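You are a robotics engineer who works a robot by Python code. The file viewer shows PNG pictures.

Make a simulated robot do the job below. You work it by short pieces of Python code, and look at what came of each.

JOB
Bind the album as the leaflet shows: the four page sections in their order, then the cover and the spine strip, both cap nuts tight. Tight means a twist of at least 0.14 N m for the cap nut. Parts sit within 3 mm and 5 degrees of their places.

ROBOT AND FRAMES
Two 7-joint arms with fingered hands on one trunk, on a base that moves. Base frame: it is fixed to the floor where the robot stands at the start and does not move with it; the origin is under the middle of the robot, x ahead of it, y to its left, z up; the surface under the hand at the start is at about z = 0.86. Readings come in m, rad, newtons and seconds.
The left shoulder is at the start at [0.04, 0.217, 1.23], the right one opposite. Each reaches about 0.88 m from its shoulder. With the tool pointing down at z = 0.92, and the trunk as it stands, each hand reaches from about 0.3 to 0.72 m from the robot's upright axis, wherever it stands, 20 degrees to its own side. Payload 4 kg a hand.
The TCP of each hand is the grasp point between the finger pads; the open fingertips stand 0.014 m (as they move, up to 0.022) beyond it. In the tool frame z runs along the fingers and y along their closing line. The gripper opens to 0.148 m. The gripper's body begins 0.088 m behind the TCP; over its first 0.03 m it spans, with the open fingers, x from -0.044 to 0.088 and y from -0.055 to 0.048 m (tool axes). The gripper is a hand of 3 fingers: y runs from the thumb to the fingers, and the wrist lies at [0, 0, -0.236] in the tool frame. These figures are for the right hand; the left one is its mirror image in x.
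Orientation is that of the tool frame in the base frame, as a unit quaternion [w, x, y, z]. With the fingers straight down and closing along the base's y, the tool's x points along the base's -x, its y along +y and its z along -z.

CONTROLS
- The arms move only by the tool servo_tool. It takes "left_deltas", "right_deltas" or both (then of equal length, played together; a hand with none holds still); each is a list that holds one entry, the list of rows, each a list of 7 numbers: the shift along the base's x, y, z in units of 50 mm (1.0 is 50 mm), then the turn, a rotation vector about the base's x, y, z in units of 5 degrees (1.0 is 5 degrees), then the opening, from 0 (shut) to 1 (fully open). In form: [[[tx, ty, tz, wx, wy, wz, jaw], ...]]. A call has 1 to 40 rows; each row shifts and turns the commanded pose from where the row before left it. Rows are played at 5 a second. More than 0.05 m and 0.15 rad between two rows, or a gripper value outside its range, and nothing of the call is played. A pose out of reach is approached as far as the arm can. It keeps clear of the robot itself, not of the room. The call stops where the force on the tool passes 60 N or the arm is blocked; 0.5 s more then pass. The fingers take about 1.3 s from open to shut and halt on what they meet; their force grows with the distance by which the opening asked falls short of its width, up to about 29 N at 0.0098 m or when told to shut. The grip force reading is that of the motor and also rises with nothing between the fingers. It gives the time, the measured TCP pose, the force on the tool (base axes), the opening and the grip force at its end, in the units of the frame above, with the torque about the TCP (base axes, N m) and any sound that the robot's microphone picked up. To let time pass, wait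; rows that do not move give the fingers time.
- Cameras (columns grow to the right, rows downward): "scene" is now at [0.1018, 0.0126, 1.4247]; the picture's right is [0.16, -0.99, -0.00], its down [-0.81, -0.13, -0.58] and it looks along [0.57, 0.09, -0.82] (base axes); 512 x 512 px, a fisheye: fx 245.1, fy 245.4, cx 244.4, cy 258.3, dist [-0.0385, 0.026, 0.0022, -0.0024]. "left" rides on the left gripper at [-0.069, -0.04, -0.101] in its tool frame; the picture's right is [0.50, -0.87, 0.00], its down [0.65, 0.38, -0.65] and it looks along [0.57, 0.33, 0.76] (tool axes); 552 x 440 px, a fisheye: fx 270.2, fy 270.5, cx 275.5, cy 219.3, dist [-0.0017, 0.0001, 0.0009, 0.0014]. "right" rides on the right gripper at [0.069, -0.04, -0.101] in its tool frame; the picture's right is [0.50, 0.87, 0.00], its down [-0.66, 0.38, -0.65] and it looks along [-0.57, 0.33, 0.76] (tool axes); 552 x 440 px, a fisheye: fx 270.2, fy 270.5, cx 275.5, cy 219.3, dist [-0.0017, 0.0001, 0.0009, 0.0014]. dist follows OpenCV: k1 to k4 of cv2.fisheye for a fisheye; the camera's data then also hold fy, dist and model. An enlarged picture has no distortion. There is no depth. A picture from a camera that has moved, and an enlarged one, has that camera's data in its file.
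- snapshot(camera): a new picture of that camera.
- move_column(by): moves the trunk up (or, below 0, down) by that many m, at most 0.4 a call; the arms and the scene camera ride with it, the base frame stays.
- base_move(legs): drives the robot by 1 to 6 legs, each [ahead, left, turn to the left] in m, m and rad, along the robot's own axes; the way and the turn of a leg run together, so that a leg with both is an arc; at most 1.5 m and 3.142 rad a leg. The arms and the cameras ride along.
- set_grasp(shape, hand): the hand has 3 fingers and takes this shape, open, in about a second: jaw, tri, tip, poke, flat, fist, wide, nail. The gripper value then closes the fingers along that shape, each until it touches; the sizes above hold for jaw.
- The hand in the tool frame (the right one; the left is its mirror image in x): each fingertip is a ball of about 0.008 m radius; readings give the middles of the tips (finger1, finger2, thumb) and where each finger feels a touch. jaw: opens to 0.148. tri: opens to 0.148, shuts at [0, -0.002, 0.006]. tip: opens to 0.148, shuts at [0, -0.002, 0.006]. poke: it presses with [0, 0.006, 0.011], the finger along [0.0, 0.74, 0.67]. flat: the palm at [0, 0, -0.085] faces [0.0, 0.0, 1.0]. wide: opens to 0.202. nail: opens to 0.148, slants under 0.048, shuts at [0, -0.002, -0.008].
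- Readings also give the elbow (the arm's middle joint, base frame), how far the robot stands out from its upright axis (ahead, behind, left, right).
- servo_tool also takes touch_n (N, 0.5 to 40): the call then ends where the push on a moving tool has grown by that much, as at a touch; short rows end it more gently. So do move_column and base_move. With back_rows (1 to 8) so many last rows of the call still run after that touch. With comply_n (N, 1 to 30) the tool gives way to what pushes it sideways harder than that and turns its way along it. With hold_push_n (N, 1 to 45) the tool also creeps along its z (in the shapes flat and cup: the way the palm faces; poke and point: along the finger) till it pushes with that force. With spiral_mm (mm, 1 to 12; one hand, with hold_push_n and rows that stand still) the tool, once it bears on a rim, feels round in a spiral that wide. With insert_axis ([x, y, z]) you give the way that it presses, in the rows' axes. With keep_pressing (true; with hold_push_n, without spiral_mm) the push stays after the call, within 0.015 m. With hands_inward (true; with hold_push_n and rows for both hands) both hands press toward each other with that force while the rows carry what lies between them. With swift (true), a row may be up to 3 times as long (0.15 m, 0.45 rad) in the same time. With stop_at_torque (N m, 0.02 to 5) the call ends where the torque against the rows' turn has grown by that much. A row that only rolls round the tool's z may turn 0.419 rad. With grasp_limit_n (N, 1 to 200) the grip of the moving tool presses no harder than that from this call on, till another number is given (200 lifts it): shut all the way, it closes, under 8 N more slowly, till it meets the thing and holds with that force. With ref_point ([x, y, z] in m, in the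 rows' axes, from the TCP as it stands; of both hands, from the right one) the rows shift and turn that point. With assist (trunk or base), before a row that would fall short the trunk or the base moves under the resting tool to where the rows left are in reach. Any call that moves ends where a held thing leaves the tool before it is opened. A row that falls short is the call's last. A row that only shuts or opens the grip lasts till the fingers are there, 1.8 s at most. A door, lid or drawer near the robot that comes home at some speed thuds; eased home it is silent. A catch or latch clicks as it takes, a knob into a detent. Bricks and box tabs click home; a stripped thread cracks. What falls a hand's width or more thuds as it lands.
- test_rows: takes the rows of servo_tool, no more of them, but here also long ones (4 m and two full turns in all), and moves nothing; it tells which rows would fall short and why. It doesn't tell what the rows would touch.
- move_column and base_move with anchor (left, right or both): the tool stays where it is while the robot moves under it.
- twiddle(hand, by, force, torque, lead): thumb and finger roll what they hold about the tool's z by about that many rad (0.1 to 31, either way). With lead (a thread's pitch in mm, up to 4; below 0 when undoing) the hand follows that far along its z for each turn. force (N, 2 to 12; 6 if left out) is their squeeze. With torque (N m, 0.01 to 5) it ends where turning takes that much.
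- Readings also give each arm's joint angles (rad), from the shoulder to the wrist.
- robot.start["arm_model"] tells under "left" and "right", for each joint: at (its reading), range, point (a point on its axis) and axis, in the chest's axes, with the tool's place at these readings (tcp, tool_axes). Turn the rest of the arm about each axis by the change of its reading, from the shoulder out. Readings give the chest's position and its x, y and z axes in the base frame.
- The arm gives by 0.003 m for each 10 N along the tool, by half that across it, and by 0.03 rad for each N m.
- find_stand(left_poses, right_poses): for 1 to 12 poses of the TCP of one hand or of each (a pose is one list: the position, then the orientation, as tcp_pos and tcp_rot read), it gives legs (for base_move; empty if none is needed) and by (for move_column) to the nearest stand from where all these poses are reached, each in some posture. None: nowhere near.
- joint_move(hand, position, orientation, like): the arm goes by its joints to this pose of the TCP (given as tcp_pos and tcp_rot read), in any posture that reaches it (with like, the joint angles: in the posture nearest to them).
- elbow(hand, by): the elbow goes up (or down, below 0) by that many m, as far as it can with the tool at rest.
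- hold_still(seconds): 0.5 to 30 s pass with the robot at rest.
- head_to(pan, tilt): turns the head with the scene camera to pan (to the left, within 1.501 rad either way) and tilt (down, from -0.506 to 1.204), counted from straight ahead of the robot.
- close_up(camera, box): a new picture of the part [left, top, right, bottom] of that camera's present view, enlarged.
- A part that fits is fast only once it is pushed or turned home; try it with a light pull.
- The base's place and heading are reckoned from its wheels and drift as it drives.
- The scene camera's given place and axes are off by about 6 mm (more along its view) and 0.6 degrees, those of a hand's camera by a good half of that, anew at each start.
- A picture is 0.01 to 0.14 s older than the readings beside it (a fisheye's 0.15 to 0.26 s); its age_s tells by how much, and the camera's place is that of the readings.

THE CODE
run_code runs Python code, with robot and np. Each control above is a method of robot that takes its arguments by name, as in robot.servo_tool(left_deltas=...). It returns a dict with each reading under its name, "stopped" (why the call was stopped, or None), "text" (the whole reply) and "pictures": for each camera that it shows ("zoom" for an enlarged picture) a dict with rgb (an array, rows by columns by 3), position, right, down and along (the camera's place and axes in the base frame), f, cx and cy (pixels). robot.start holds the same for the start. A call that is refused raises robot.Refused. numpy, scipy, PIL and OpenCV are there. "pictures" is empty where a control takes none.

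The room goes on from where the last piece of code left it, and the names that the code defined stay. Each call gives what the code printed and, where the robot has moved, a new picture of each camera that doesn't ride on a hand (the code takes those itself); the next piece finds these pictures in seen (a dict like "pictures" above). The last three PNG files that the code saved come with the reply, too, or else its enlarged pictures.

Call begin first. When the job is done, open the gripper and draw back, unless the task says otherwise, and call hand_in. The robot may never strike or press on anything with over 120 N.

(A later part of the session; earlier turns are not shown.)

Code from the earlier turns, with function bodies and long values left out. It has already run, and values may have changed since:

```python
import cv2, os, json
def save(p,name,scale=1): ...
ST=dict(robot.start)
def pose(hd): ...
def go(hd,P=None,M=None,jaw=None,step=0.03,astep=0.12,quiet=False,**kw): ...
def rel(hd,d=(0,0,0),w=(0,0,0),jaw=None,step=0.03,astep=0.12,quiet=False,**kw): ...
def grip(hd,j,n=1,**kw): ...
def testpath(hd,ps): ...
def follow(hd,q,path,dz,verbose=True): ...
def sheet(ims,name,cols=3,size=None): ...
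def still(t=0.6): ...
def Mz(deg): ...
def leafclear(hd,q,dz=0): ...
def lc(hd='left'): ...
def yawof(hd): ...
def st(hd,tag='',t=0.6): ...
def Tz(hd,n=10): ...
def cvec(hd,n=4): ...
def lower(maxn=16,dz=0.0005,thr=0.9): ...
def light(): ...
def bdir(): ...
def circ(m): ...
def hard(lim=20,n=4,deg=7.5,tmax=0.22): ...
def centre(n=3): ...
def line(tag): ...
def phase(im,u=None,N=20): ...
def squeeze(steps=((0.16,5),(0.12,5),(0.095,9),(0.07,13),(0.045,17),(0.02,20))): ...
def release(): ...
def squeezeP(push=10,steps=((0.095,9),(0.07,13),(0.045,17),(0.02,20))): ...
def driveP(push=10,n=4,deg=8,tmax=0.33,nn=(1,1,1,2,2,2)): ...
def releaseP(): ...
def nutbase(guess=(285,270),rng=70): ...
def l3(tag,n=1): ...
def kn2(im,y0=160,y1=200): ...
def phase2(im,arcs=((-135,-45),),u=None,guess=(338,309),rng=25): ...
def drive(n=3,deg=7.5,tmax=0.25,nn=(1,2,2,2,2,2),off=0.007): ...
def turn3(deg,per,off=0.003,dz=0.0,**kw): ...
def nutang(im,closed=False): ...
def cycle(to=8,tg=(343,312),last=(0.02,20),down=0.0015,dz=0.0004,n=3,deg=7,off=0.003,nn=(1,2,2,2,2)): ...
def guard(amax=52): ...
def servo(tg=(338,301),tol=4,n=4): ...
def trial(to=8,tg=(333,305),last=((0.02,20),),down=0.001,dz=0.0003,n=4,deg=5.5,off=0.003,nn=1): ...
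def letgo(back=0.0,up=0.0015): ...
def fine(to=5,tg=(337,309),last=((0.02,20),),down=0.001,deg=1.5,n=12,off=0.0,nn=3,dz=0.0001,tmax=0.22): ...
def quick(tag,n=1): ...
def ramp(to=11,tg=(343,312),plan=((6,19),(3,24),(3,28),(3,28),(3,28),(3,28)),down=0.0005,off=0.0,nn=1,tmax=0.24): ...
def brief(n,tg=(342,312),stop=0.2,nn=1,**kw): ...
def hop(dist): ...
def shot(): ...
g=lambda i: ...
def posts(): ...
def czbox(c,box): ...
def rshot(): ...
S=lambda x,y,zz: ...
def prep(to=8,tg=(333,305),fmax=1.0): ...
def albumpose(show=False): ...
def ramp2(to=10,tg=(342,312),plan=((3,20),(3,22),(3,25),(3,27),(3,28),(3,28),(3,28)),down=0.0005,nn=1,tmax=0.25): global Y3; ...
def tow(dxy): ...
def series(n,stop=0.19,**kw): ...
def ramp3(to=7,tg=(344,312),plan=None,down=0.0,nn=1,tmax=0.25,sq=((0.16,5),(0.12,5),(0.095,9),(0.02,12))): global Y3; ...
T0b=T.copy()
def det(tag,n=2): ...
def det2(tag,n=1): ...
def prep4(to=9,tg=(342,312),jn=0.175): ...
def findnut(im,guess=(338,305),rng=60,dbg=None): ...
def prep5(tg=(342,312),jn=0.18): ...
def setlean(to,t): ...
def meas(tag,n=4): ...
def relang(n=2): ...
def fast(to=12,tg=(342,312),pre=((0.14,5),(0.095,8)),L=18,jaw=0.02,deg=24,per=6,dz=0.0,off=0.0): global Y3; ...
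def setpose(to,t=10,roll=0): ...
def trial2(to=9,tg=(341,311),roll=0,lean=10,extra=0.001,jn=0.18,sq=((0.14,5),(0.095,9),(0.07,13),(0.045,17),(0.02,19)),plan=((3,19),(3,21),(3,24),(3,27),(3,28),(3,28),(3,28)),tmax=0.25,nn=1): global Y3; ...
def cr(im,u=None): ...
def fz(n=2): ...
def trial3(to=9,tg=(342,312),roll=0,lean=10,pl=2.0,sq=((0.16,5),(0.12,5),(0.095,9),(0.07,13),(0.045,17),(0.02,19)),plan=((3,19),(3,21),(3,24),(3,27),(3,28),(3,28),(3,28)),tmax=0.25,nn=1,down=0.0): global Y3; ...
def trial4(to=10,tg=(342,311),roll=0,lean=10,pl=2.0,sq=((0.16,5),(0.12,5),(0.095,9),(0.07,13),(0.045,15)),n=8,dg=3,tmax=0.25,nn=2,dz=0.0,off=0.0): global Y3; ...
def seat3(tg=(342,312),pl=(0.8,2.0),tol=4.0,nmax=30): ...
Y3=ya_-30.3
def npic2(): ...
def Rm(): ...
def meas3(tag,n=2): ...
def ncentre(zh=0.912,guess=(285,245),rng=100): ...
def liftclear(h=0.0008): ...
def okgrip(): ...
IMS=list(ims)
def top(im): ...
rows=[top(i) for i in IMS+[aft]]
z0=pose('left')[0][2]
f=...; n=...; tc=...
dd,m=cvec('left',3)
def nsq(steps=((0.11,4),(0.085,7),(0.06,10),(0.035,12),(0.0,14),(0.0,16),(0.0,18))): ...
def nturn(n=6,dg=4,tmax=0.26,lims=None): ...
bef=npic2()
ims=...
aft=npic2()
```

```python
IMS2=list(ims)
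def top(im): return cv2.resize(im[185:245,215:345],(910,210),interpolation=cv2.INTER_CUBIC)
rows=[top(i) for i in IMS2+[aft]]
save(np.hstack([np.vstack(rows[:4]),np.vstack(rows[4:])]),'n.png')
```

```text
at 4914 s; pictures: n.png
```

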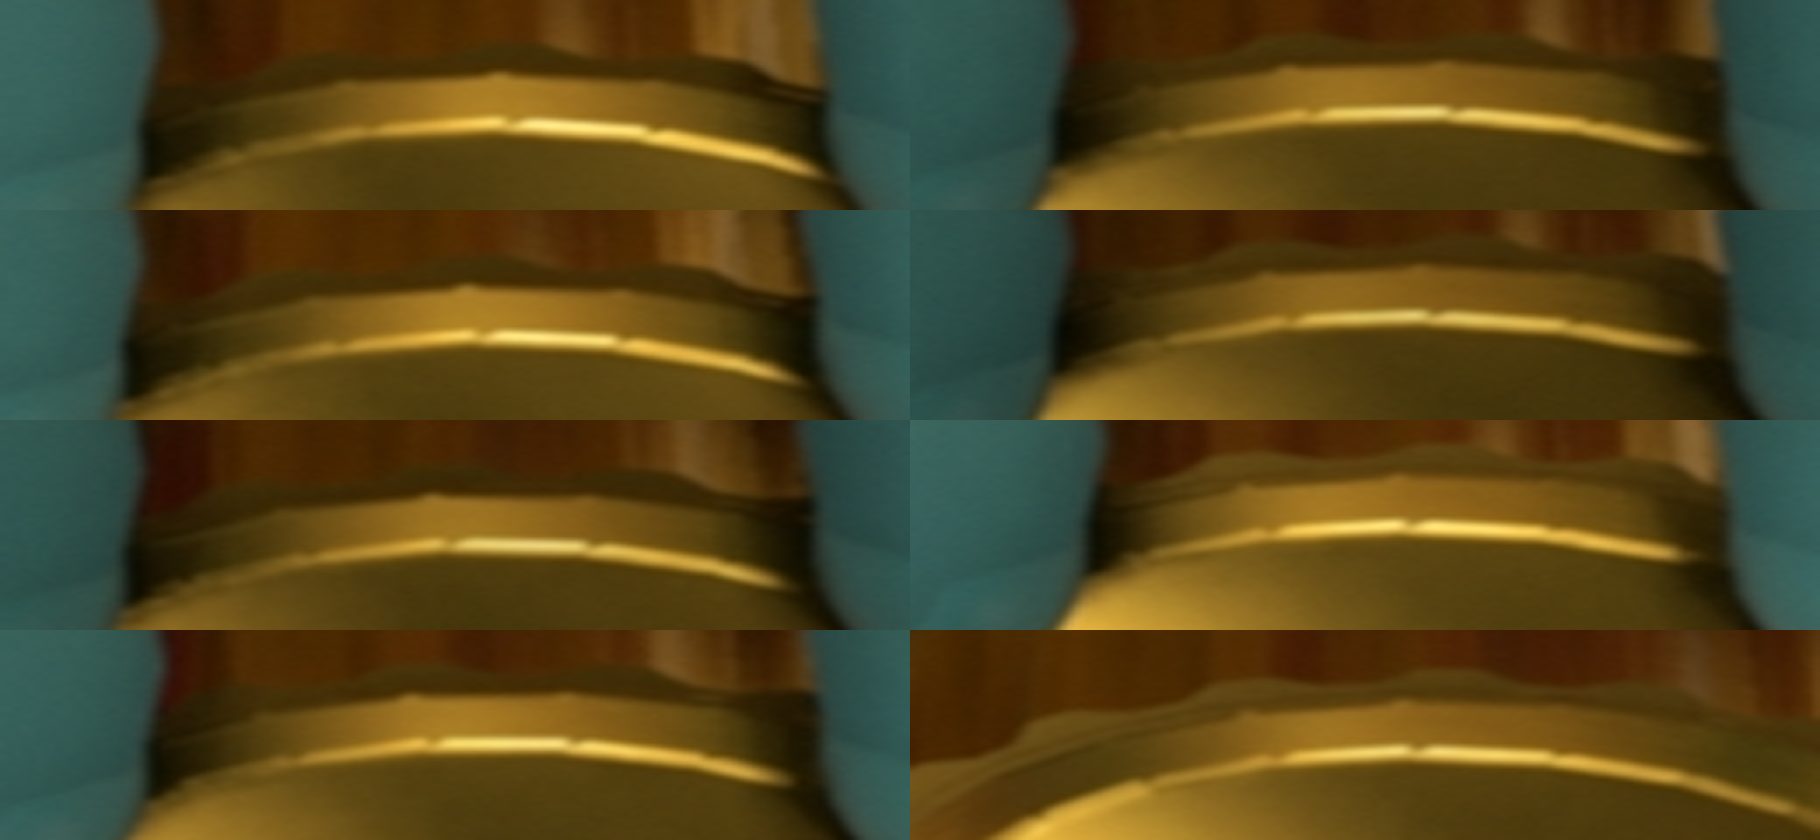

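```python
def nset(y,z=0.8957):
    grip('left',0.2,n=1,quiet=True)
    rel('left',w=(0,0,Y3+y-yawof('left')),astep=0.1,quiet=True); c=lc(); assert min(c)>0.083
    for k in range(3):
        grip('left',0.15,n=1,quiet=True,grasp_limit_n=4); grip('left',0.11,n=1,quiet=True,grasp_limit_n=4); dd,m=cvec('left',3)
        F=np.array(ST['left_mean force']); dz=z-pose('left')[0][2]
        if dd is None: dd=np.array([F[0],F[1],0])*0.0008
        grip('left',0.17,n=1,quiet=True)
        if m is not None and np.linalg.norm(dd)<0.0012 and abs(dz)<0.0007: break
        rel('left',dd*0.7+np.array([0,0,np.clip(dz,-0.001,0.001)*0.7]),quiet=True)
nset(-12); bef=npic2(); ims=[]
if nsq(): ims,out=nturn(8,3,tmax=0.23)
grip('left',0.2,n=1,quiet=True); still(0.5); aft=npic2(); print(albumpose()); IMS3=list(ims)
sheet([bef]+ims+[aft],'n.png',cols=6,size=300); lc()
rows=[top(i) for i in ims+[aft]]
if len(rows)%2: rows.append(rows[-1]*0)
save(np.hstack([np.vstack(rows[:len(rows)//2]),np.vstack(rows[len(rows)//2:])]),'t.png')
```

```text
clear upper/fore/hand [0.177, 0.103, 0.147] elbow [0.4094, 0.3257, 1.301] [1.522, 0.473, -2.243, 1.97, -2.239, 1.126, -0.524]
  centre tool [ 0.6 -0.6] R 9.3 z [-9.4 -9.  -7.9] base [-0.8 -0.3  0. ] F [-0.8, -0.03, 0.17] gf 3.2 p [0.3798 0.1008 0.8957]
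  4       yaw -11.7 z 0.8955 T -0.004 F [-0.4 -0.1  0.1] gf 4.5 R [15.2 16.4 16. ] tz [-8.9 -9.3 -8.8] ang [149.  28. -88.] cz [-9.  -9.  -9.4]
  12      yaw -11.8 z 0.8952 T -0.009 F [-0.8  0.1  0.1] gf 12.3 R [13.5 15.5 16. ] tz [-8.4 -9.  -8.8] ang [148.  30. -88.] cz [-7.7 -8.  -8.7]
  18      yaw -11.8 z 0.8951 T -0.014 F [-0.3  0.1  0.2] gf 17.6 R [13.5 15.5 14.6] tz [-8.4 -9.  -9.4] ang [148.  30. -90.] cz [-7.2 -5.8 -7. ]
  T0 0.04 yaw -14.7 z 0.8960 T 0.046 F [ 0.1 -0.3  0.2] gf 18.0 R [14.2 14.6 14.6] tz [-9.7 -9.  -9.4] ang [147.  26. -90.] cz [-7.  -6.1 -6.9]
  T0 0.09 yaw -17.7 z 0.8961 T 0.136 F [1.9 0.7 0. ] gf 18.7 R [14.2 14.6 14.6] tz [-9.7 -9.  -9.4] ang [147.  26. -90.] cz [-6.2 -5.7 -7.4]
  T0 0.16 yaw -20.6 z 0.8945 T 0.176 F [1.1 0.6 2. ] gf 17.8 R [14.2 14.6 14.6] tz [-9.7 -9.  -9.4] ang [147.  26. -90.] cz [-4.9 -6.1 -7.2]
  T0 0.16 yaw -23.5 z 0.8946 T 0.199 F [-0.  -0.3  0.5] gf 18.4 R [14.2 14.6 14.6] tz [-9.7 -9.  -9.4] ang [147.  26. -90.] cz [-5.1 -6.2 -6.3]
  T0 0.20 yaw -26.6 z 0.8947 T 0.186 F [-0.  -1.2  1.1] gf 17.9 R [15.1 15.  15.7] tz [-9.2 -8.8 -9.7] ang [152.  43. -90.] cz [-5.9 -4.7 -5.8]
  T0 0.17 yaw -29.8 z 0.8948 T 0.109 F [2.5 0.5 0.9] gf 17.7 R [14.2 14.8 15.7] tz [-8.9 -9.1 -9.7] ang [150.  36. -90.] cz [-6.2 -4.2 -5.6]
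  T0 0.08 yaw -32.6 z 0.8961 T 0.083 F [ 2.9 -0.7  0.6] gf 17.9 R [14.2 14.6 17.2] tz [-8.9 -8.8 -8.1] ang [150.  31. -88.] cz [-6.7 -4.9 -5.7]
  T0 0.04 yaw -35.9 z 0.8961 T 0.076 F [2.6 1.1 1. ] gf 17.9 R [13.4 15.5 17.2] tz [-9.1 -8.7 -8.1] ang [150.  24. -88.] cz [-7.1 -5.3 -6.9]
(np.float64(13.0), array([ 0.323 , -0.1154]))
  clear upper/fore/hand [0.18, 0.105, 0.147] elbow [0.4092, 0.3229, 1.3041] [1.529, 0.466, -2.258, 1.974, -2.243, 1.108, -0.92]
at 4949 s; pictures: scene, n.png, t.png
```

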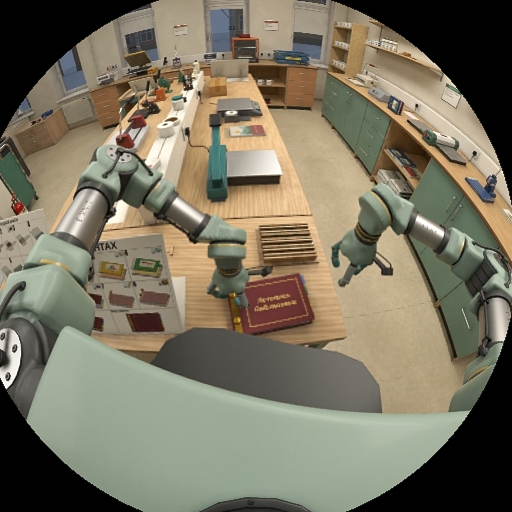

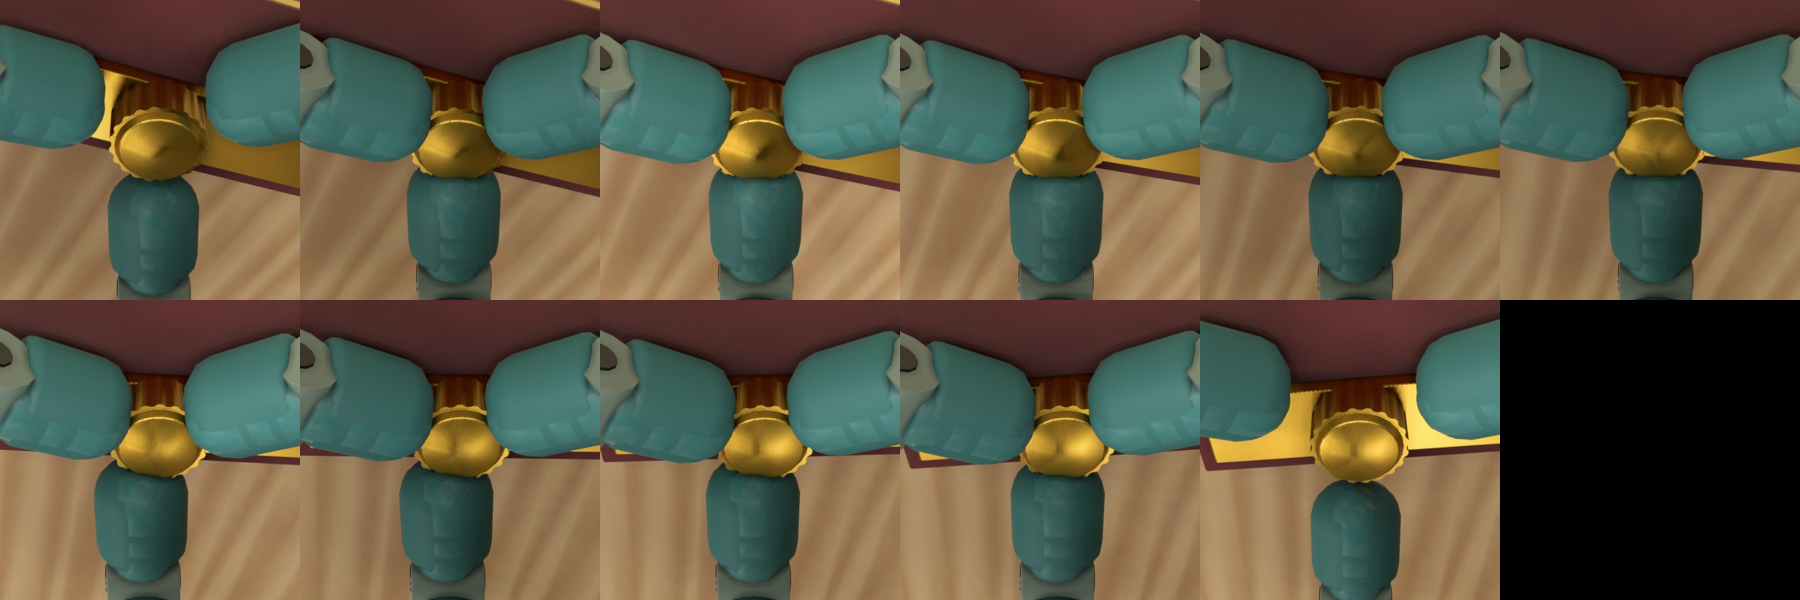

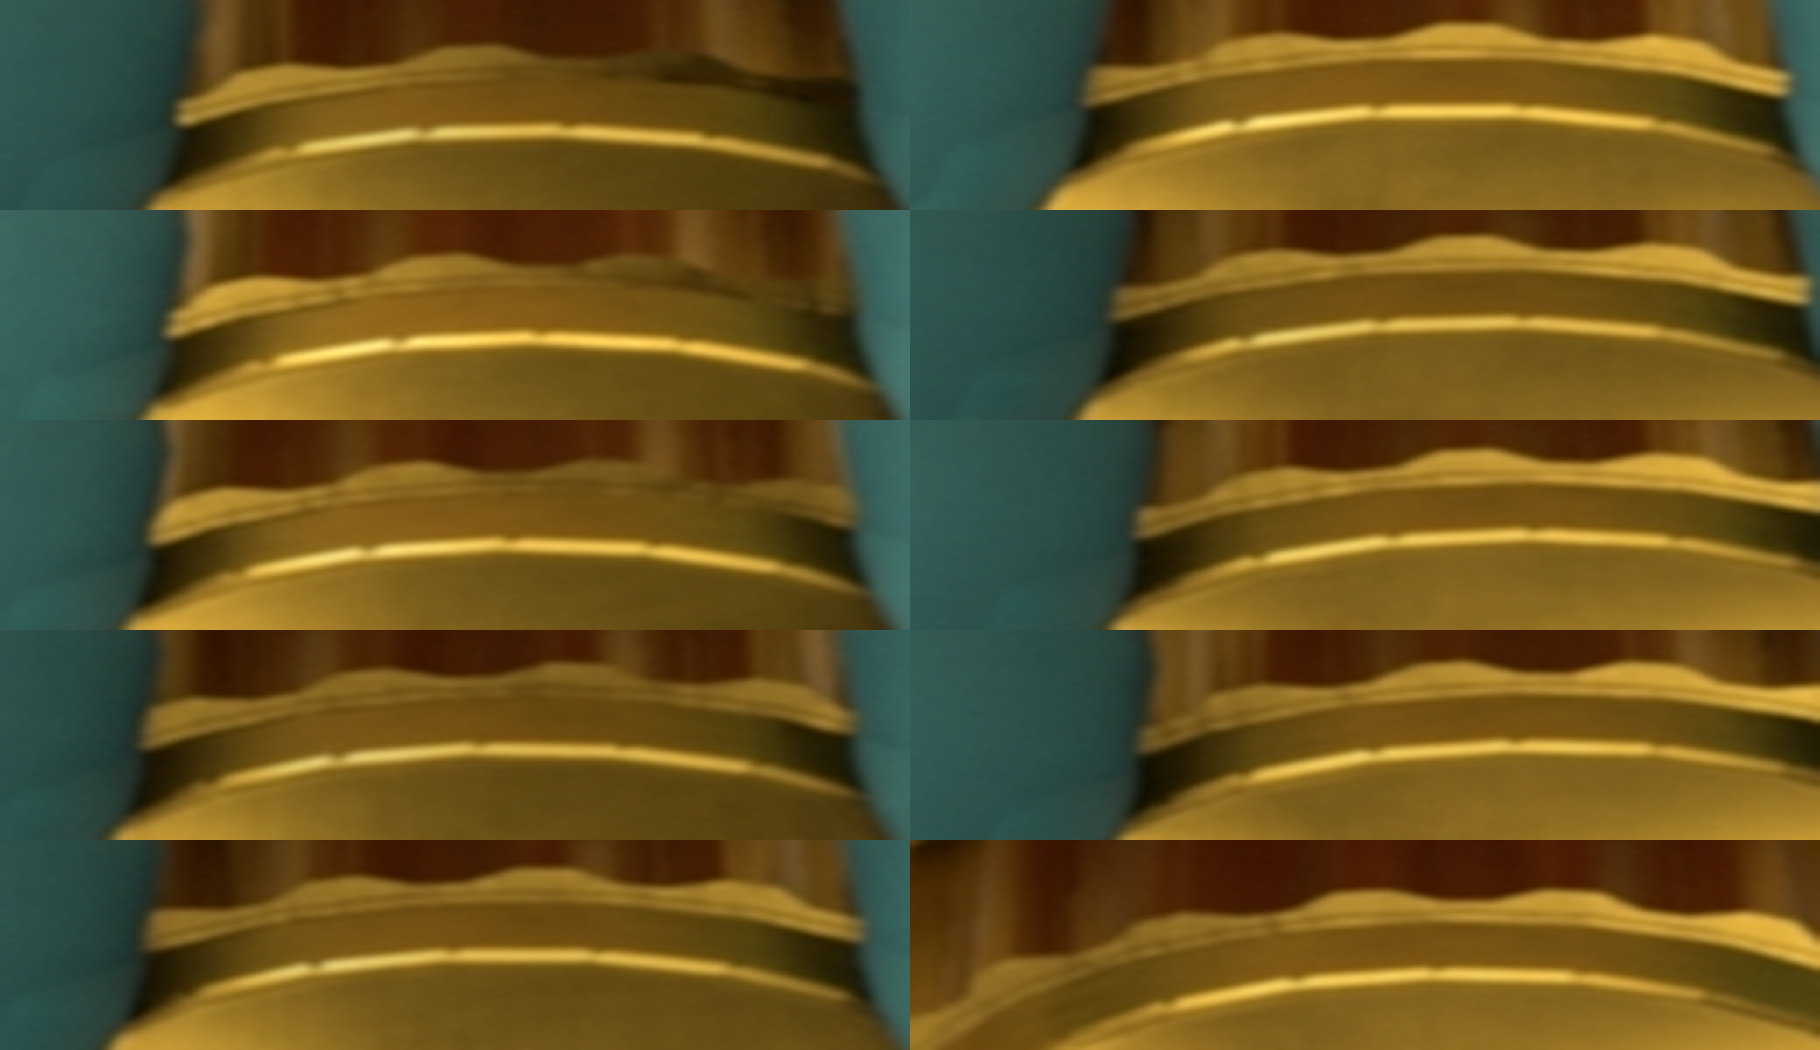

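```python
ya_,c=albumpose(); Y3=ya_-30.3; bb=np.array([np.cos(np.radians(ya_)),np.sin(np.radians(ya_)),0])
PFn=pose('left')[0].copy(); PNn=PFn-0.080*bb; print(PFn,PNn)
rel('left',(0,0,0.028),step=0.007,quiet=True,jaw=0.22)
P0=pose('left')[0]
path=[(P0,Mz(Y3+5)),(np.r_[PNn[:2],0.924],Mz(Y3+5)),(np.r_[PNn[:2],0.8955],Mz(Y3+5)),(np.r_[PNn[:2],0.8955],Mz(Y3-35))]
qs,w=follow('left',np.array(ST['left_joint angles']),path,0); print([leafclear('left',q) for q in qs]); testpath('left',path)
```

```text
[0.3793 0.098  0.8955] [0.3014 0.08   0.8955]
   [0.379 0.101 0.923] [ 1.49  0.53 -2.11  2.01 -2.26  1.28 -0.35] 0.0000 [0.4034 0.3425 1.2964] ax6 [0.81 0.3  0.5 ]
   [0.301 0.08  0.924] [ 1.44  0.44 -2.11  2.21 -2.45  1.4  -0.08] 0.0000 [0.4074 0.3103 1.2771] ax6 [0.86 0.07 0.5 ]
   [0.301 0.08  0.896] [ 1.38  0.43 -2.13  2.15 -2.49  1.37 -0.08] 0.0000 [0.4037 0.3077 1.2565] ax6 [0.86 0.07 0.5 ]
   [0.301 0.08  0.896] [ 1.5   0.35 -2.3   2.15 -2.42  1.18 -0.61] 0.0000 [0.4133 0.2786 1.2927] ax6 [ 0.86 -0.08  0.5 ]
[[np.float64(0.172), np.float64(0.109), np.float64(0.148)], [np.float64(0.153), np.float64(0.123), np.float64(0.158)], [np.float64(0.132), np.float64(0.104), np.float64(0.157)], [np.float64(0.168), np.float64(0.127), np.float64(0.157)]]
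6 every row is in reach
left fingertips at the last pose, as now bent (base frame): [[0.324, 0.071, 0.904], [0.299, 0.104, 0.904], [0.282, 0.065, 0.904]]
at 4951 s; pictures: scene, 9261_zoom.png
```

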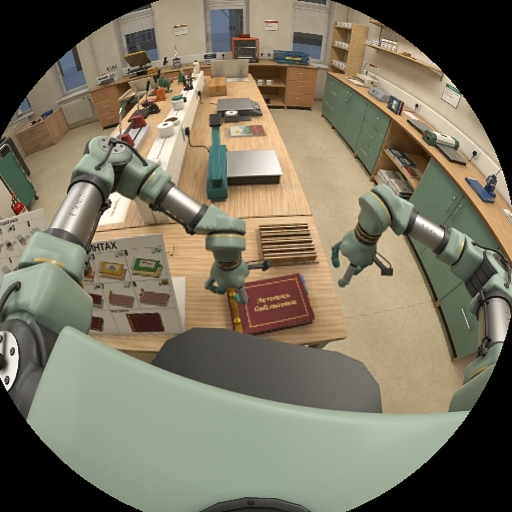

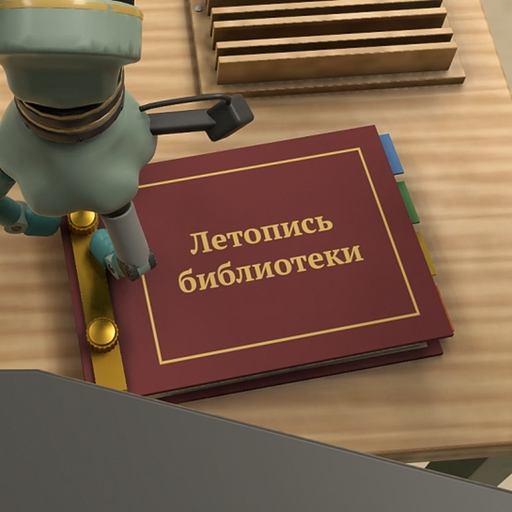

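```python
go('left',P0,Mz(Y3+5),astep=0.1,quiet=True); go('left',np.r_[PNn[:2],0.924],Mz(Y3+5),step=0.01,touch_n=3,quiet=True); c=lc()
rel('left',(0,0,0.912-pose('left')[0][2]),step=0.005,touch_n=2,quiet=True); still(0.5)
X,d=nutbase((275,250),70); X2,d=nutbase((275,250),70); print(pose('left')[0],PNn); c=lc()
save(d,'n.png')
```

```text
clear upper/fore/hand [0.153, 0.124, 0.157] elbow [0.408, 0.311, 1.2795] [1.44, 0.447, -2.105, 2.227, -2.466, 1.415, -0.068]
nut px [287.5 298.5] base [0.2975 0.0843 0.906 ] rel tcp tool [5.5 1.8 6.5]
nut px [287.5 298.5] base [0.2975 0.0843 0.906 ] rel tcp tool [5.5 1.8 6.5]
[0.3025 0.0814 0.9125] [0.3014 0.08   0.8955]
  clear upper/fore/hand [0.143, 0.114, 0.156] elbow [0.4042, 0.3137, 1.2676] [1.41, 0.443, -2.117, 2.201, -2.491, 1.403, -0.066]
at 4958 s; pictures: scene, n.png
```

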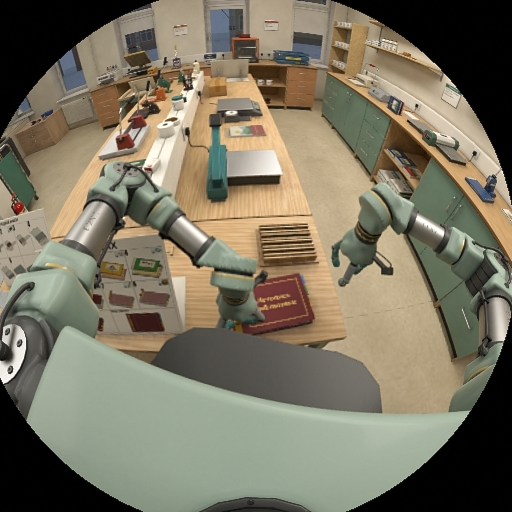

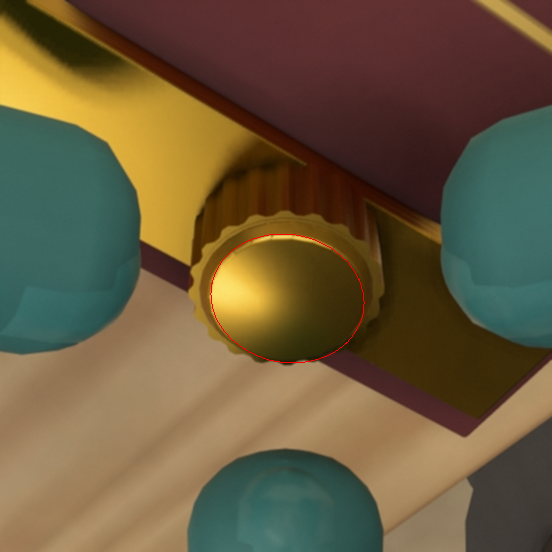

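```python
P=pose('left')[0]; v=X-P; v[2]=0; rel('left',v*0.9,quiet=True); still(0.5); X,d=nutbase((270,255),50)
rel('left',(0,0,0.902-pose('left')[0][2]),step=0.003,touch_n=2,quiet=True,jaw=0.2); still(0.5); im0=npic2()
T,F=Tz('left',12); print('zero',T.round(3),F.round(2)); T0n=T.copy()
lower(24,dz=0.0005,thr=0.7); zt=pose('left')[0][2]
liftclear(0.0006); st('left'); lc()
grip('left',0.15,n=1,quiet=True,grasp_limit_n=4); grip('left',0.11,n=1,quiet=True,grasp_limit_n=4); meas3('4'); dd,m=cvec('left',3)
sheet([d,im0,npic2()],'n.png',cols=3)
```

```text
nut px [275.5 253. ] base [0.2966 0.084  0.906 ] rel tcp tool [ 0.9 -0.1  7.5]
zero [ 0.007  0.009 -0.   ] [ 0.02 -0.06  0.08]
touch after 11 [0.299  0.0832 0.8945] [0.6 0.2 1.7] [[-0.0158, 0.01, -0.0009], None, None]
 p [0.2973 0.0823 0.8961] yaw -12.4 F [0.16, 0.17, 0.04] Tz 0.0 w 0.0301 gf 0.0 touch None j7 -0.056 
  clear upper/fore/hand [0.13, 0.104, 0.153] elbow [0.4024, 0.3114, 1.2542] [1.374, 0.442, -2.133, 2.183, -2.531, 1.393, -0.056]
  4       yaw 4.9 z 0.8960 T -0.019 F [-0.8 -1.1  0.2] gf 3.2 R [15.7 16.3 18.3] tz [-9.5 -8.7 -8. ] ang [149.  32. -89.] cz [ nan -8.3 -7.7]
  centre tool [ 0.8 -2.2] R 9.9 z [-8.4 -8.4 -8.1] base [-1.2 -2.   0. ] F [-0.59, -0.85, 0.34] gf 3.8 p [0.298  0.0837 0.896 ]
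at 4988 s; pictures: scene, n.png
```

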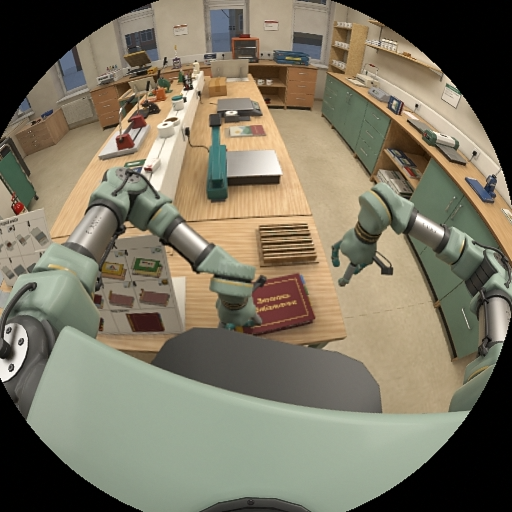

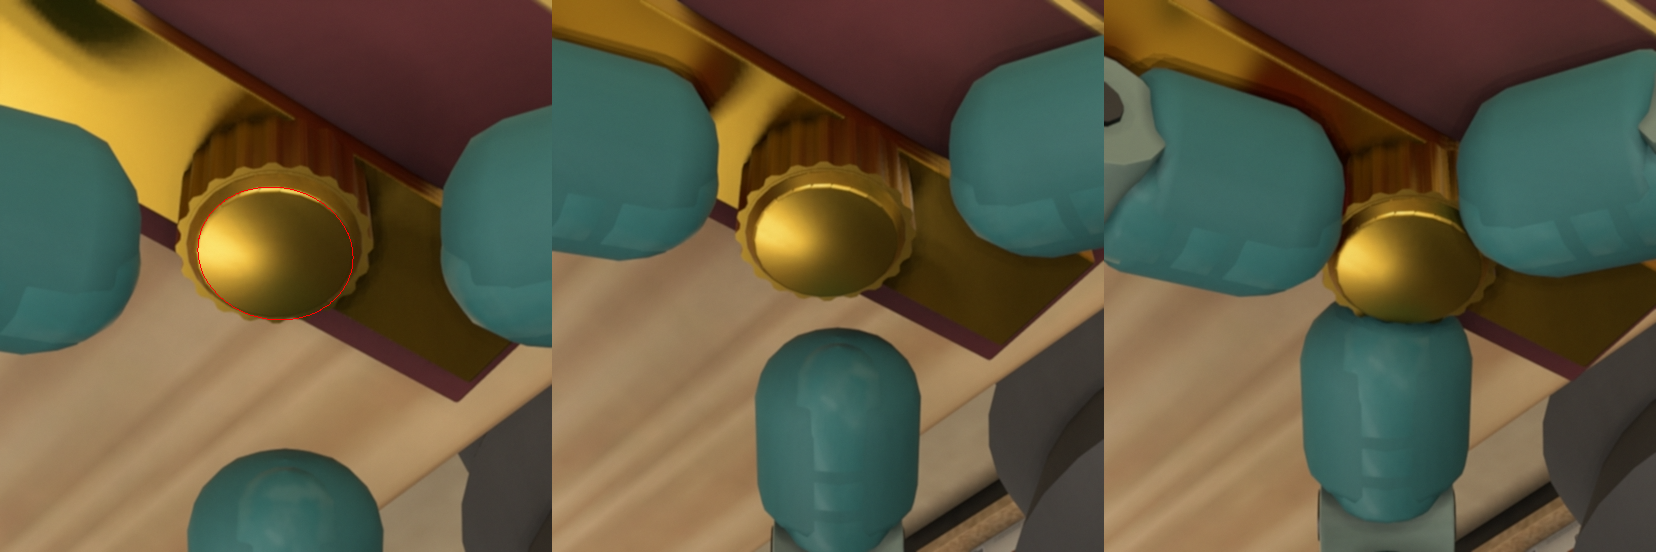

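```python
T0b[2]=-0.002
grip('left',0.17,n=1,quiet=True); rel('left',dd*0.75,quiet=True)
nset(5,z=0.8958); bef=npic2(); ims=[]
if nsq(): ims,out=nturn(11,3,tmax=0.23)
grip('left',0.2,n=1,quiet=True); still(0.5); aft=npic2(); print(albumpose()); IMS4=list(ims)
sheet([bef]+ims+[aft],'n.png',cols=6,size=300); lc()
rows=[top(i) for i in ims+[aft]]
if len(rows)%2: rows.append(rows[-1]*0)
save(np.hstack([np.vstack(rows[:len(rows)//2]),np.vstack(rows[len(rows)//2:])]),'t.png')
```

```text
clear upper/fore/hand [0.13, 0.104, 0.155] elbow [0.4025, 0.3059, 1.2559] [1.374, 0.436, -2.131, 2.183, -2.531, 1.396, -0.054]
  centre tool [ 0.8 -0.3] R 9.7 z [-7.7 -8.2 -8. ] base [-0.8 -0.1  0. ] F [-0.32, 0.5, 0.34] gf 2.6 p [0.2979 0.0823 0.8956]
  4       yaw 4.9 z 0.8956 T 0.017 F [-1.1  0.5  0. ] gf 3.6 R [16.  16.3 16.4] tz [-9.1 -8.3 -8.7] ang [150.  28. -91.] cz [-8.4 -7.8 -8.2]
  12      yaw 4.9 z 0.8956 T -0.008 F [ 0.1  0.7 -0.1] gf 8.4 R [13.1 16.6 16. ] tz [-9.9 -9.3 -9.7] ang [149.  31. -89.] cz [-8.2 -8.2 -7.9]
  18      yaw 5.0 z 0.8957 T 0.032 F [0.2 1.  0.4] gf 12.4 R [13.1 16.  16. ] tz [-9.9 -9.8 -9.7] ang [149.  28. -89.] cz [-6.2 -7.  -6.4]
  T0 0.02 yaw 2.2 z 0.8957 T 0.035 F [-0.3  1.5  0.5] gf 14.7 R [13.1 16.3 16. ] tz [-9.9 -9.5 -9.7] ang [149.  29. -89.] cz [-6.1 -6.9 -7.6]
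  T0 0.05 yaw -0.8 z 0.8957 T 0.065 F [2.1 1.  0.6] gf 18.5 R [13.1 15.1 16. ] tz [-9.9 -8.6 -9.7] ang [149.  28. -89.] cz [-5.4 -6.2 -6.1]
  T0 0.04 yaw -3.7 z 0.8957 T 0.055 F [-0.  -0.9  0.6] gf 17.7 R [13.1 15.1 16. ] tz [-9.9 -8.6 -9.7] ang [149.  28. -89.] cz [-4.6 -5.9 -6.2]
  T0 0.07 yaw -6.7 z 0.8958 T 0.062 F [-0.5 -0.7  0.6] gf 17.8 R [13.6 15.1 16. ] tz [-9.9 -8.6 -9.7] ang [152.  28. -89.] cz [-4.1 -4.9 -6.2]
  T0 0.06 yaw -9.7 z 0.8959 T 0.039 F [-1.   1.2  0.5] gf 18.5 R [13.6 15.1 15.2] tz [-9.9 -8.6 -8.4] ang [152.  28. -90.] cz [-3.8 -5.2 -6. ]
  T0 0.05 yaw -12.8 z 0.8965 T 0.092 F [-0.3 -0.5  0.6] gf 18.0 R [13.6 14.5 15.2] tz [-9.9 -8.8 -8.4] ang [152.  27. -90.] cz [-4.3 -4.9 -6.1]
  T0 0.08 yaw -15.8 z 0.8965 T 0.095 F [-0.4 -0.9  0.7] gf 18.0 R [13.6 14.5 15.2] tz [-9.9 -8.8 -8.4] ang [152.  27. -90.] cz [-3.9 -5.1 -5.8]
  T0 0.14 yaw -18.8 z 0.8965 T 0.115 F [-0.5 -1.1  0.4] gf 17.9 R [13.1 14.5 15.2] tz [-10.   -8.8  -8.4] ang [152.  27. -90.] cz [-3.8 -4.9 -4.8]
  T0 0.13 yaw -22.0 z 0.8965 T 0.125 F [-0.8 -0.9  0.3] gf 18.0 R [13.1 14.5 15.2] tz [-10.   -8.8  -8.4] ang [152.  27. -90.] cz [-4.2 -4.9 -4.3]
  T0 0.13 yaw -24.9 z 0.8965 T 0.112 F [-0.6 -1.   0.5] gf 18.3 R [13.1 14.5 15.2] tz [-10.   -8.8  -8.4] ang [152.  27. -90.] cz [-4.1 -5.1 -5.1]
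  T0 0.13 yaw -27.7 z 0.8965 T 0.139 F [-0.2 -1.1  0.3] gf 17.9 R [13.1 14.5 15.2] tz [-10.   -8.8  -8.4] ang [152.  27. -90.] cz [-3.8 -4.9 -4.9]
(np.float64(14.0), array([ 0.3227, -0.1169]))
  clear upper/fore/hand [0.16, 0.123, 0.154] elbow [0.4128, 0.2881, 1.2847] [1.471, 0.37, -2.262, 2.183, -2.477, 1.257, -0.497]
at 5029 s; pictures: scene, n.png, t.png
```

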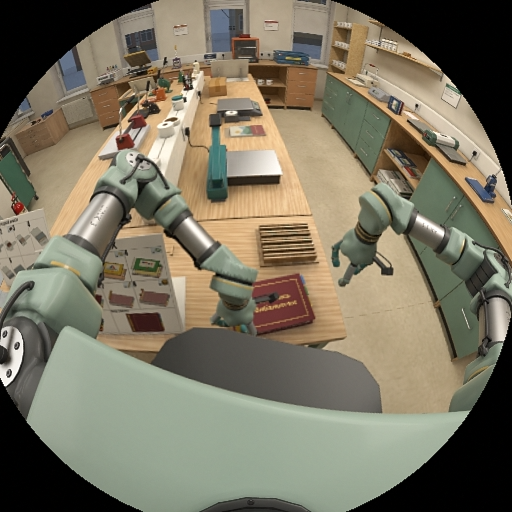

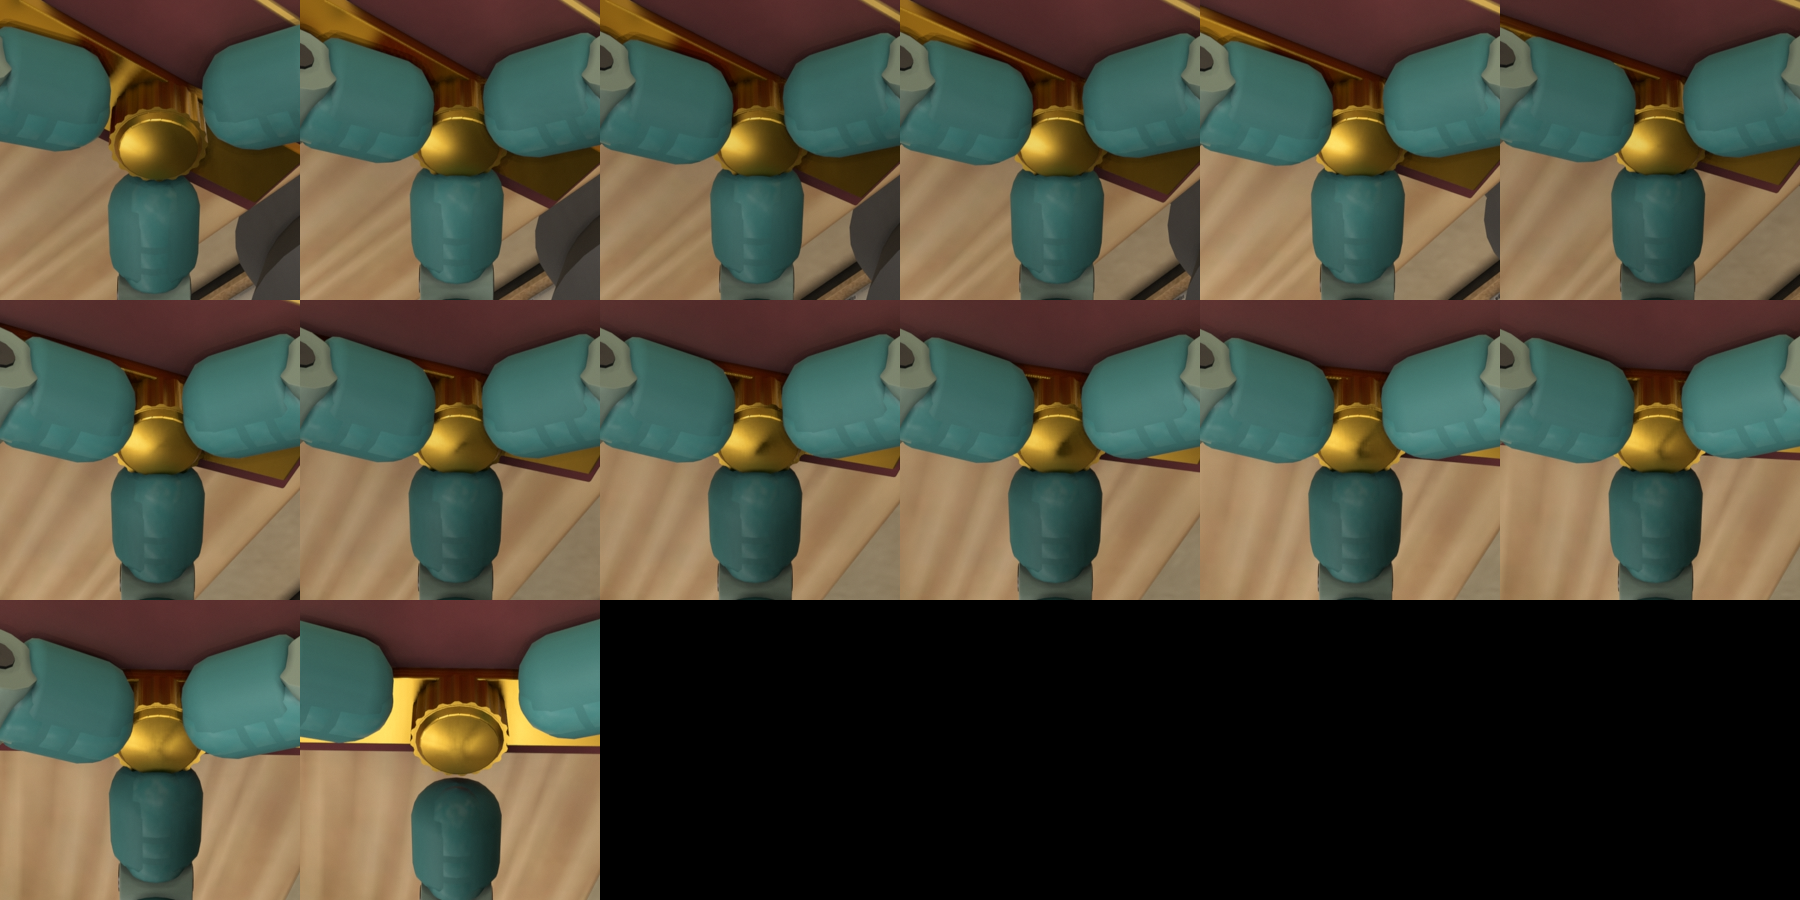

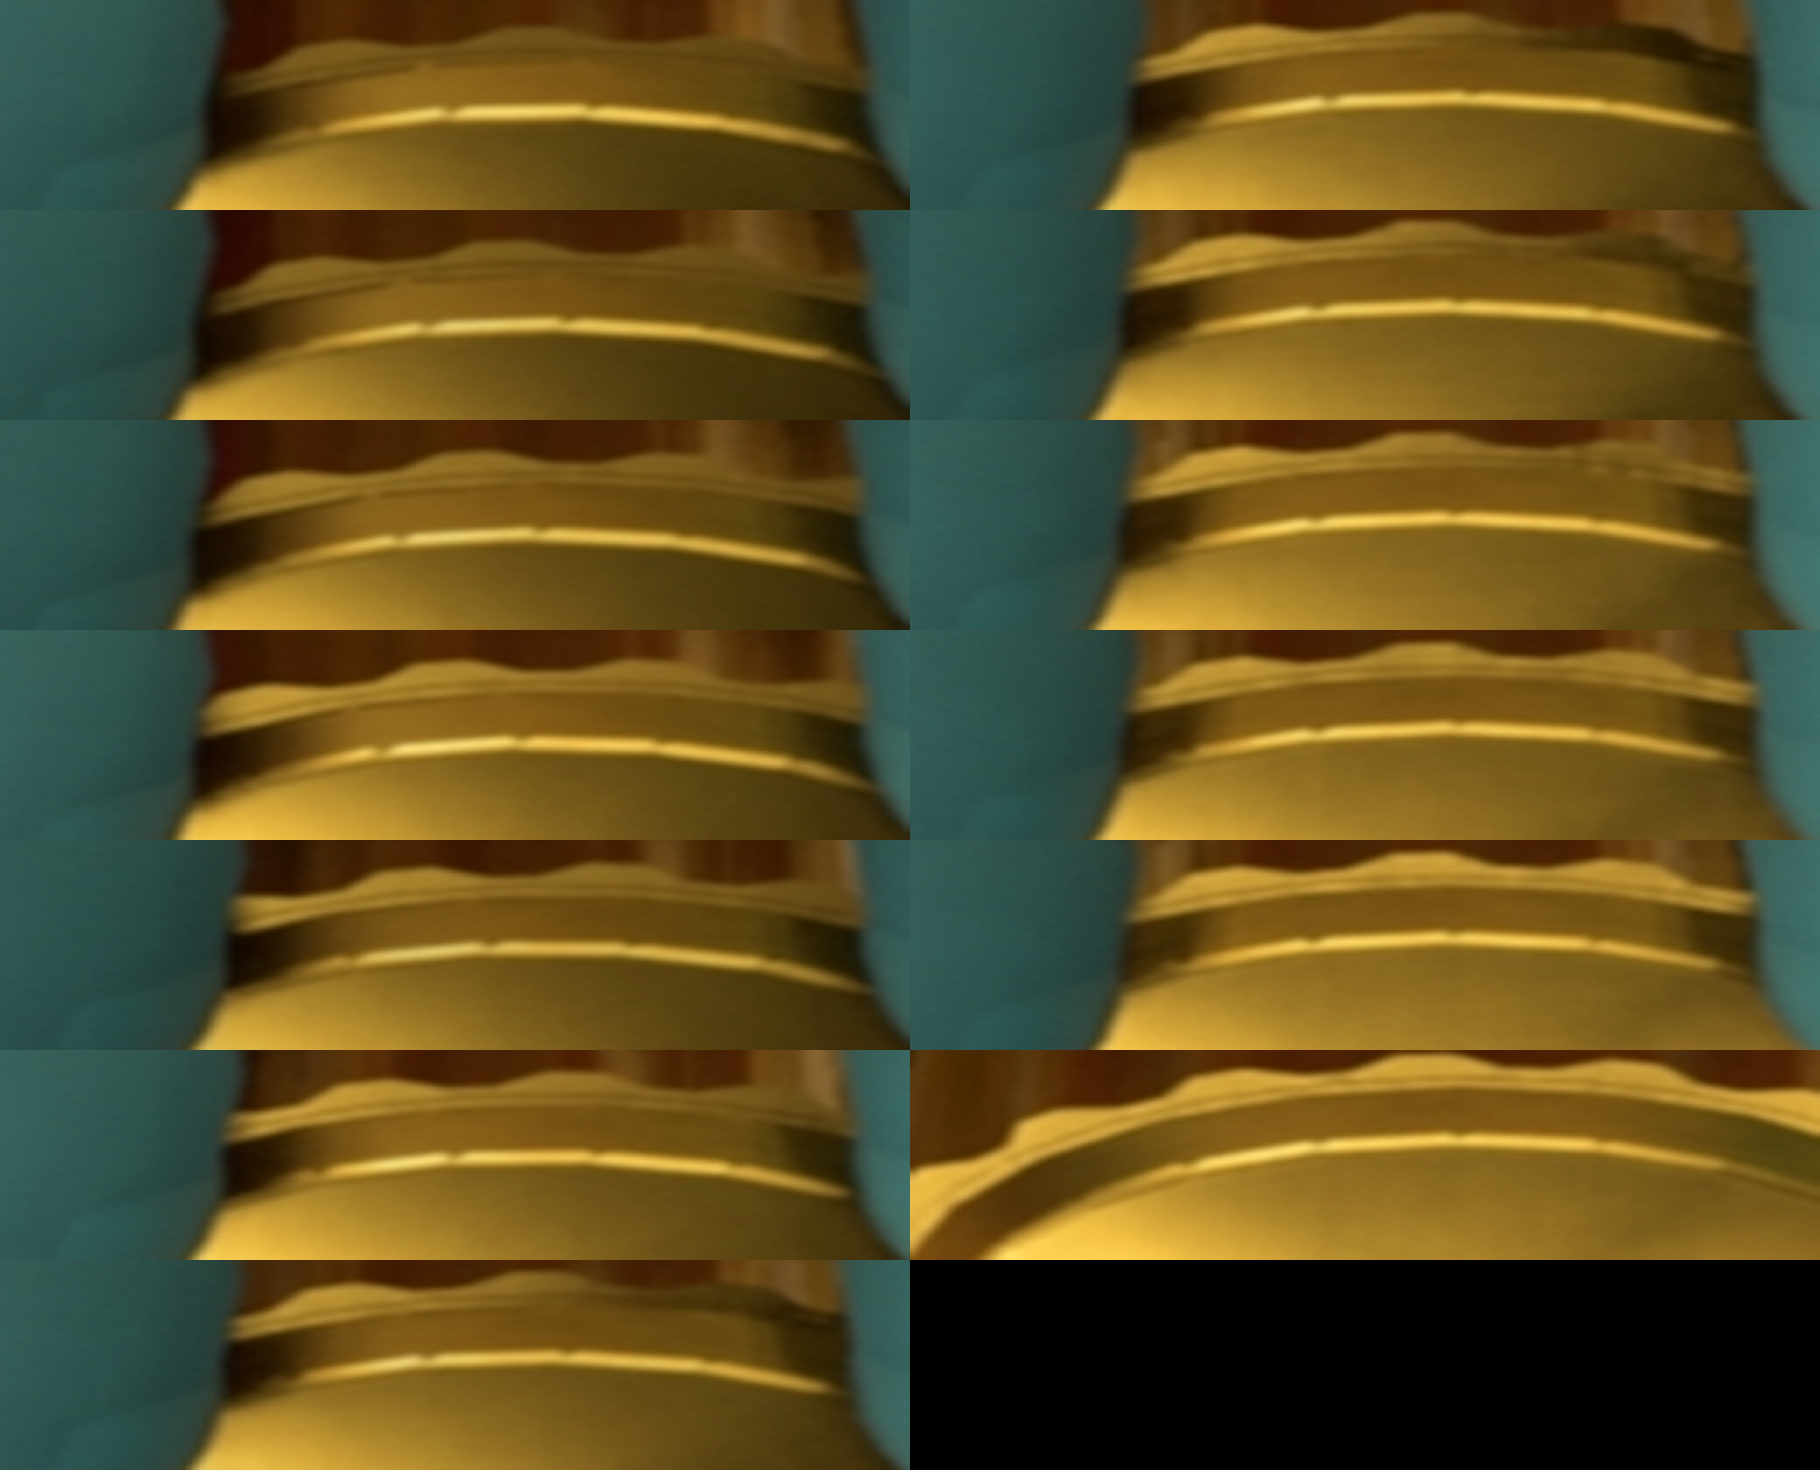

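```python
def nturn2(n=12,dg=3,goal=0.19,tmax=0.235,nn=3):
    ims=[npic2()]; out=[]
    for k in range(n):
        r=rel('left',w=(0,0,-dg),astep=0.04,quiet=True); t,F=meas3('T0 %.2f'%ST['left_wrist_torque'][2],nn); ims.append(npic2()); out.append(t)
        if r['stopped'] or not okgrip() or t>tmax or np.hypot(F[0],F[1])>5 or (max(out)>0.13 and t<max(out)-0.07): break
        if len(out)>=3 and np.mean(out[-3:])>goal: break
    return ims,out
def showrows(ims):
    rows=[cv2.resize(i[180:240,215:345],(650,150),interpolation=cv2.INTER_CUBIC) for i in ims]
    if len(rows)%2: rows.append(rows[-1]*0)
    save(np.hstack([np.vstack(rows[:len(rows)//2]),np.vstack(rows[len(rows)//2:])]),'t.png')
nset(-24,z=0.8960); ims=[]
if nsq(): ims,out=nturn2(13)
grip('left',0.2,n=1,quiet=True); still(0.5); aft=npic2(); print(albumpose()); lc(); showrows(ims+[aft])
```

```text
clear upper/fore/hand [0.156, 0.121, 0.154] elbow [0.4106, 0.2931, 1.2786] [1.457, 0.382, -2.244, 2.187, -2.485, 1.278, -0.442]
  centre tool [-0.6 -0.7] R 9.6 z [-7.7 -8.2 -8.1] base [-0. -1.  0.] F [0.21, -0.39, 0.1] gf 3.4 p [0.2974 0.0818 0.8973]
  centre tool [ 0.1 -0.4] R 9.7 z [-9.  -9.  -9.1] base [-0.4 -0.3  0. ] F [-0.64, 0.4, 0.12] gf 4.5 p [0.2968 0.0819 0.8954]
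  4       yaw -23.8 z 0.8954 T 0.032 F [0.1 0.4 0.3] gf 3.5 R [15.7 16.1 17.1] tz [-8.2 -7.7 -8.4] ang [149.  28. -90.] cz [-8.5 -8.2 -9.5]
  12      yaw -23.8 z 0.8951 T -0.018 F [-0.4  0.3  0. ] gf 11.8 R [14.7 15.4 14.6] tz [-9.1 -8.7 -9.8] ang [153.  33. -88.] cz [-8.  -8.2 -7.7]
  18      yaw -23.8 z 0.8950 T -0.018 F [-0.5  0.  -0.1] gf 18.3 R [14.7 15.4 14.6] tz [-9.1 -8.7 -9.8] ang [153.  33. -88.] cz [-7.  -6.2 -7.4]
  T0 0.05 yaw -26.9 z 0.8951 T 0.039 F [-0.6  1.4 -0. ] gf 17.8 R [14.2 15.  14.6] tz [-9.7 -9.  -9.8] ang [147.  31. -88.] cz [-7.1 -6.2 -7.1]
  T0 0.09 yaw -29.7 z 0.8957 T 0.085 F [-0.6  1.6 -0.3] gf 17.4 R [14.2 15.  14.6] tz [-9.7 -9.  -9.8] ang [147.  31. -88.] cz [-6.2 -5.5 -6.9]
  T0 0.10 yaw -33.0 z 0.8957 T 0.102 F [-1.1  1.8 -0. ] gf 18.4 R [14.2 15.  14.6] tz [-9.7 -9.  -9.8] ang [147.  31. -88.] cz [-5.9 -6.2 -7.1]
  T0 0.13 yaw -35.7 z 0.8958 T 0.112 F [-1.3  2.2 -0. ] gf 18.1 R [14.6 15.  14.6] tz [-8.7 -8.6 -9.8] ang [154.  37. -88.] cz [-5.7 -6.1 -6.3]
  T0 0.09 yaw -38.6 z 0.8958 T 0.092 F [-1.3  2.1  0.2] gf 18.0 R [14.6 15.  14.6] tz [-8.7 -8.6 -9.8] ang [154.  37. -88.] cz [-6.  -6.  -7.3]
  T0 0.12 yaw -41.9 z 0.8958 T 0.079 F [-0.8  1.9 -0. ] gf 18.3 R [14.6 15.2 14.6] tz [-8.7 -9.3 -9.8] ang [154.  28. -88.] cz [-5.8 -5.9 -6.9]
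  T0 0.13 yaw -45.0 z 0.8958 T 0.075 F [-1.1  2.   0.1] gf 17.5 R [14.3 15.2 14.6] tz [-8.6 -9.3 -9.8] ang [151.  28. -88.] cz [-5.8 -6.2 -6.8]
  T0 0.11 yaw -47.7 z 0.8953 T 0.082 F [-0.2  1.6 -0. ] gf 17.5 R [14.3 15.2 14.6] tz [-8.6 -9.3 -9.8] ang [151.  28. -88.] cz [-5.7 -6.4 -6.9]
  T0 0.10 yaw -50.8 z 0.8953 T 0.112 F [-0.6 -0.1  0.1] gf 17.3 R [14.6 15.2 14.6] tz [-8.8 -9.3 -9.8] ang [143.  28. -88.] cz [-6.  -5.7 -7.2]
  T0 0.10 yaw -53.9 z 0.8953 T 0.105 F [ 1.3 -0.9  0.1] gf 17.6 R [14.6 15.2 14.6] tz [-8.8 -9.3 -9.8] ang [143.  28. -88.] cz [-6.1 -5.8 -7. ]
  T0 0.14 yaw -56.6 z 0.8953 T 0.092 F [-0.  -1.1  0.3] gf 18.1 R [14.6 15.2 14.6] tz [-8.8 -9.3 -9.8] ang [143.  28. -88.] cz [-6.1 -6.1 -6.9]
  T0 0.12 yaw -59.9 z 0.8954 T 0.105 F [ 0.4 -0.3  0.3] gf 17.9 R [15.6 15.2 14.6] tz [-9.7 -9.3 -9.8] ang [148.  28. -88.] cz [-5.4 -5.8 -7.3]
  T0 0.11 yaw -62.9 z 0.8955 T 0.109 F [ 2.3 -0.7  0.2] gf 17.9 R [15.6 14.6 14.6] tz [-9.7 -9.4 -9.8] ang [148.  32. -88.] cz [-5.9 -6.  -6.8]
(np.float64(13.5), array([ 0.3221, -0.117 ]))
  clear upper/fore/hand [0.172, 0.13, 0.154] elbow [0.4103, 0.2762, 1.2963] [1.51, 0.34, -2.318, 2.178, -2.449, 1.178, -1.052]
at 5079 s; pictures: scene, t.png
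```

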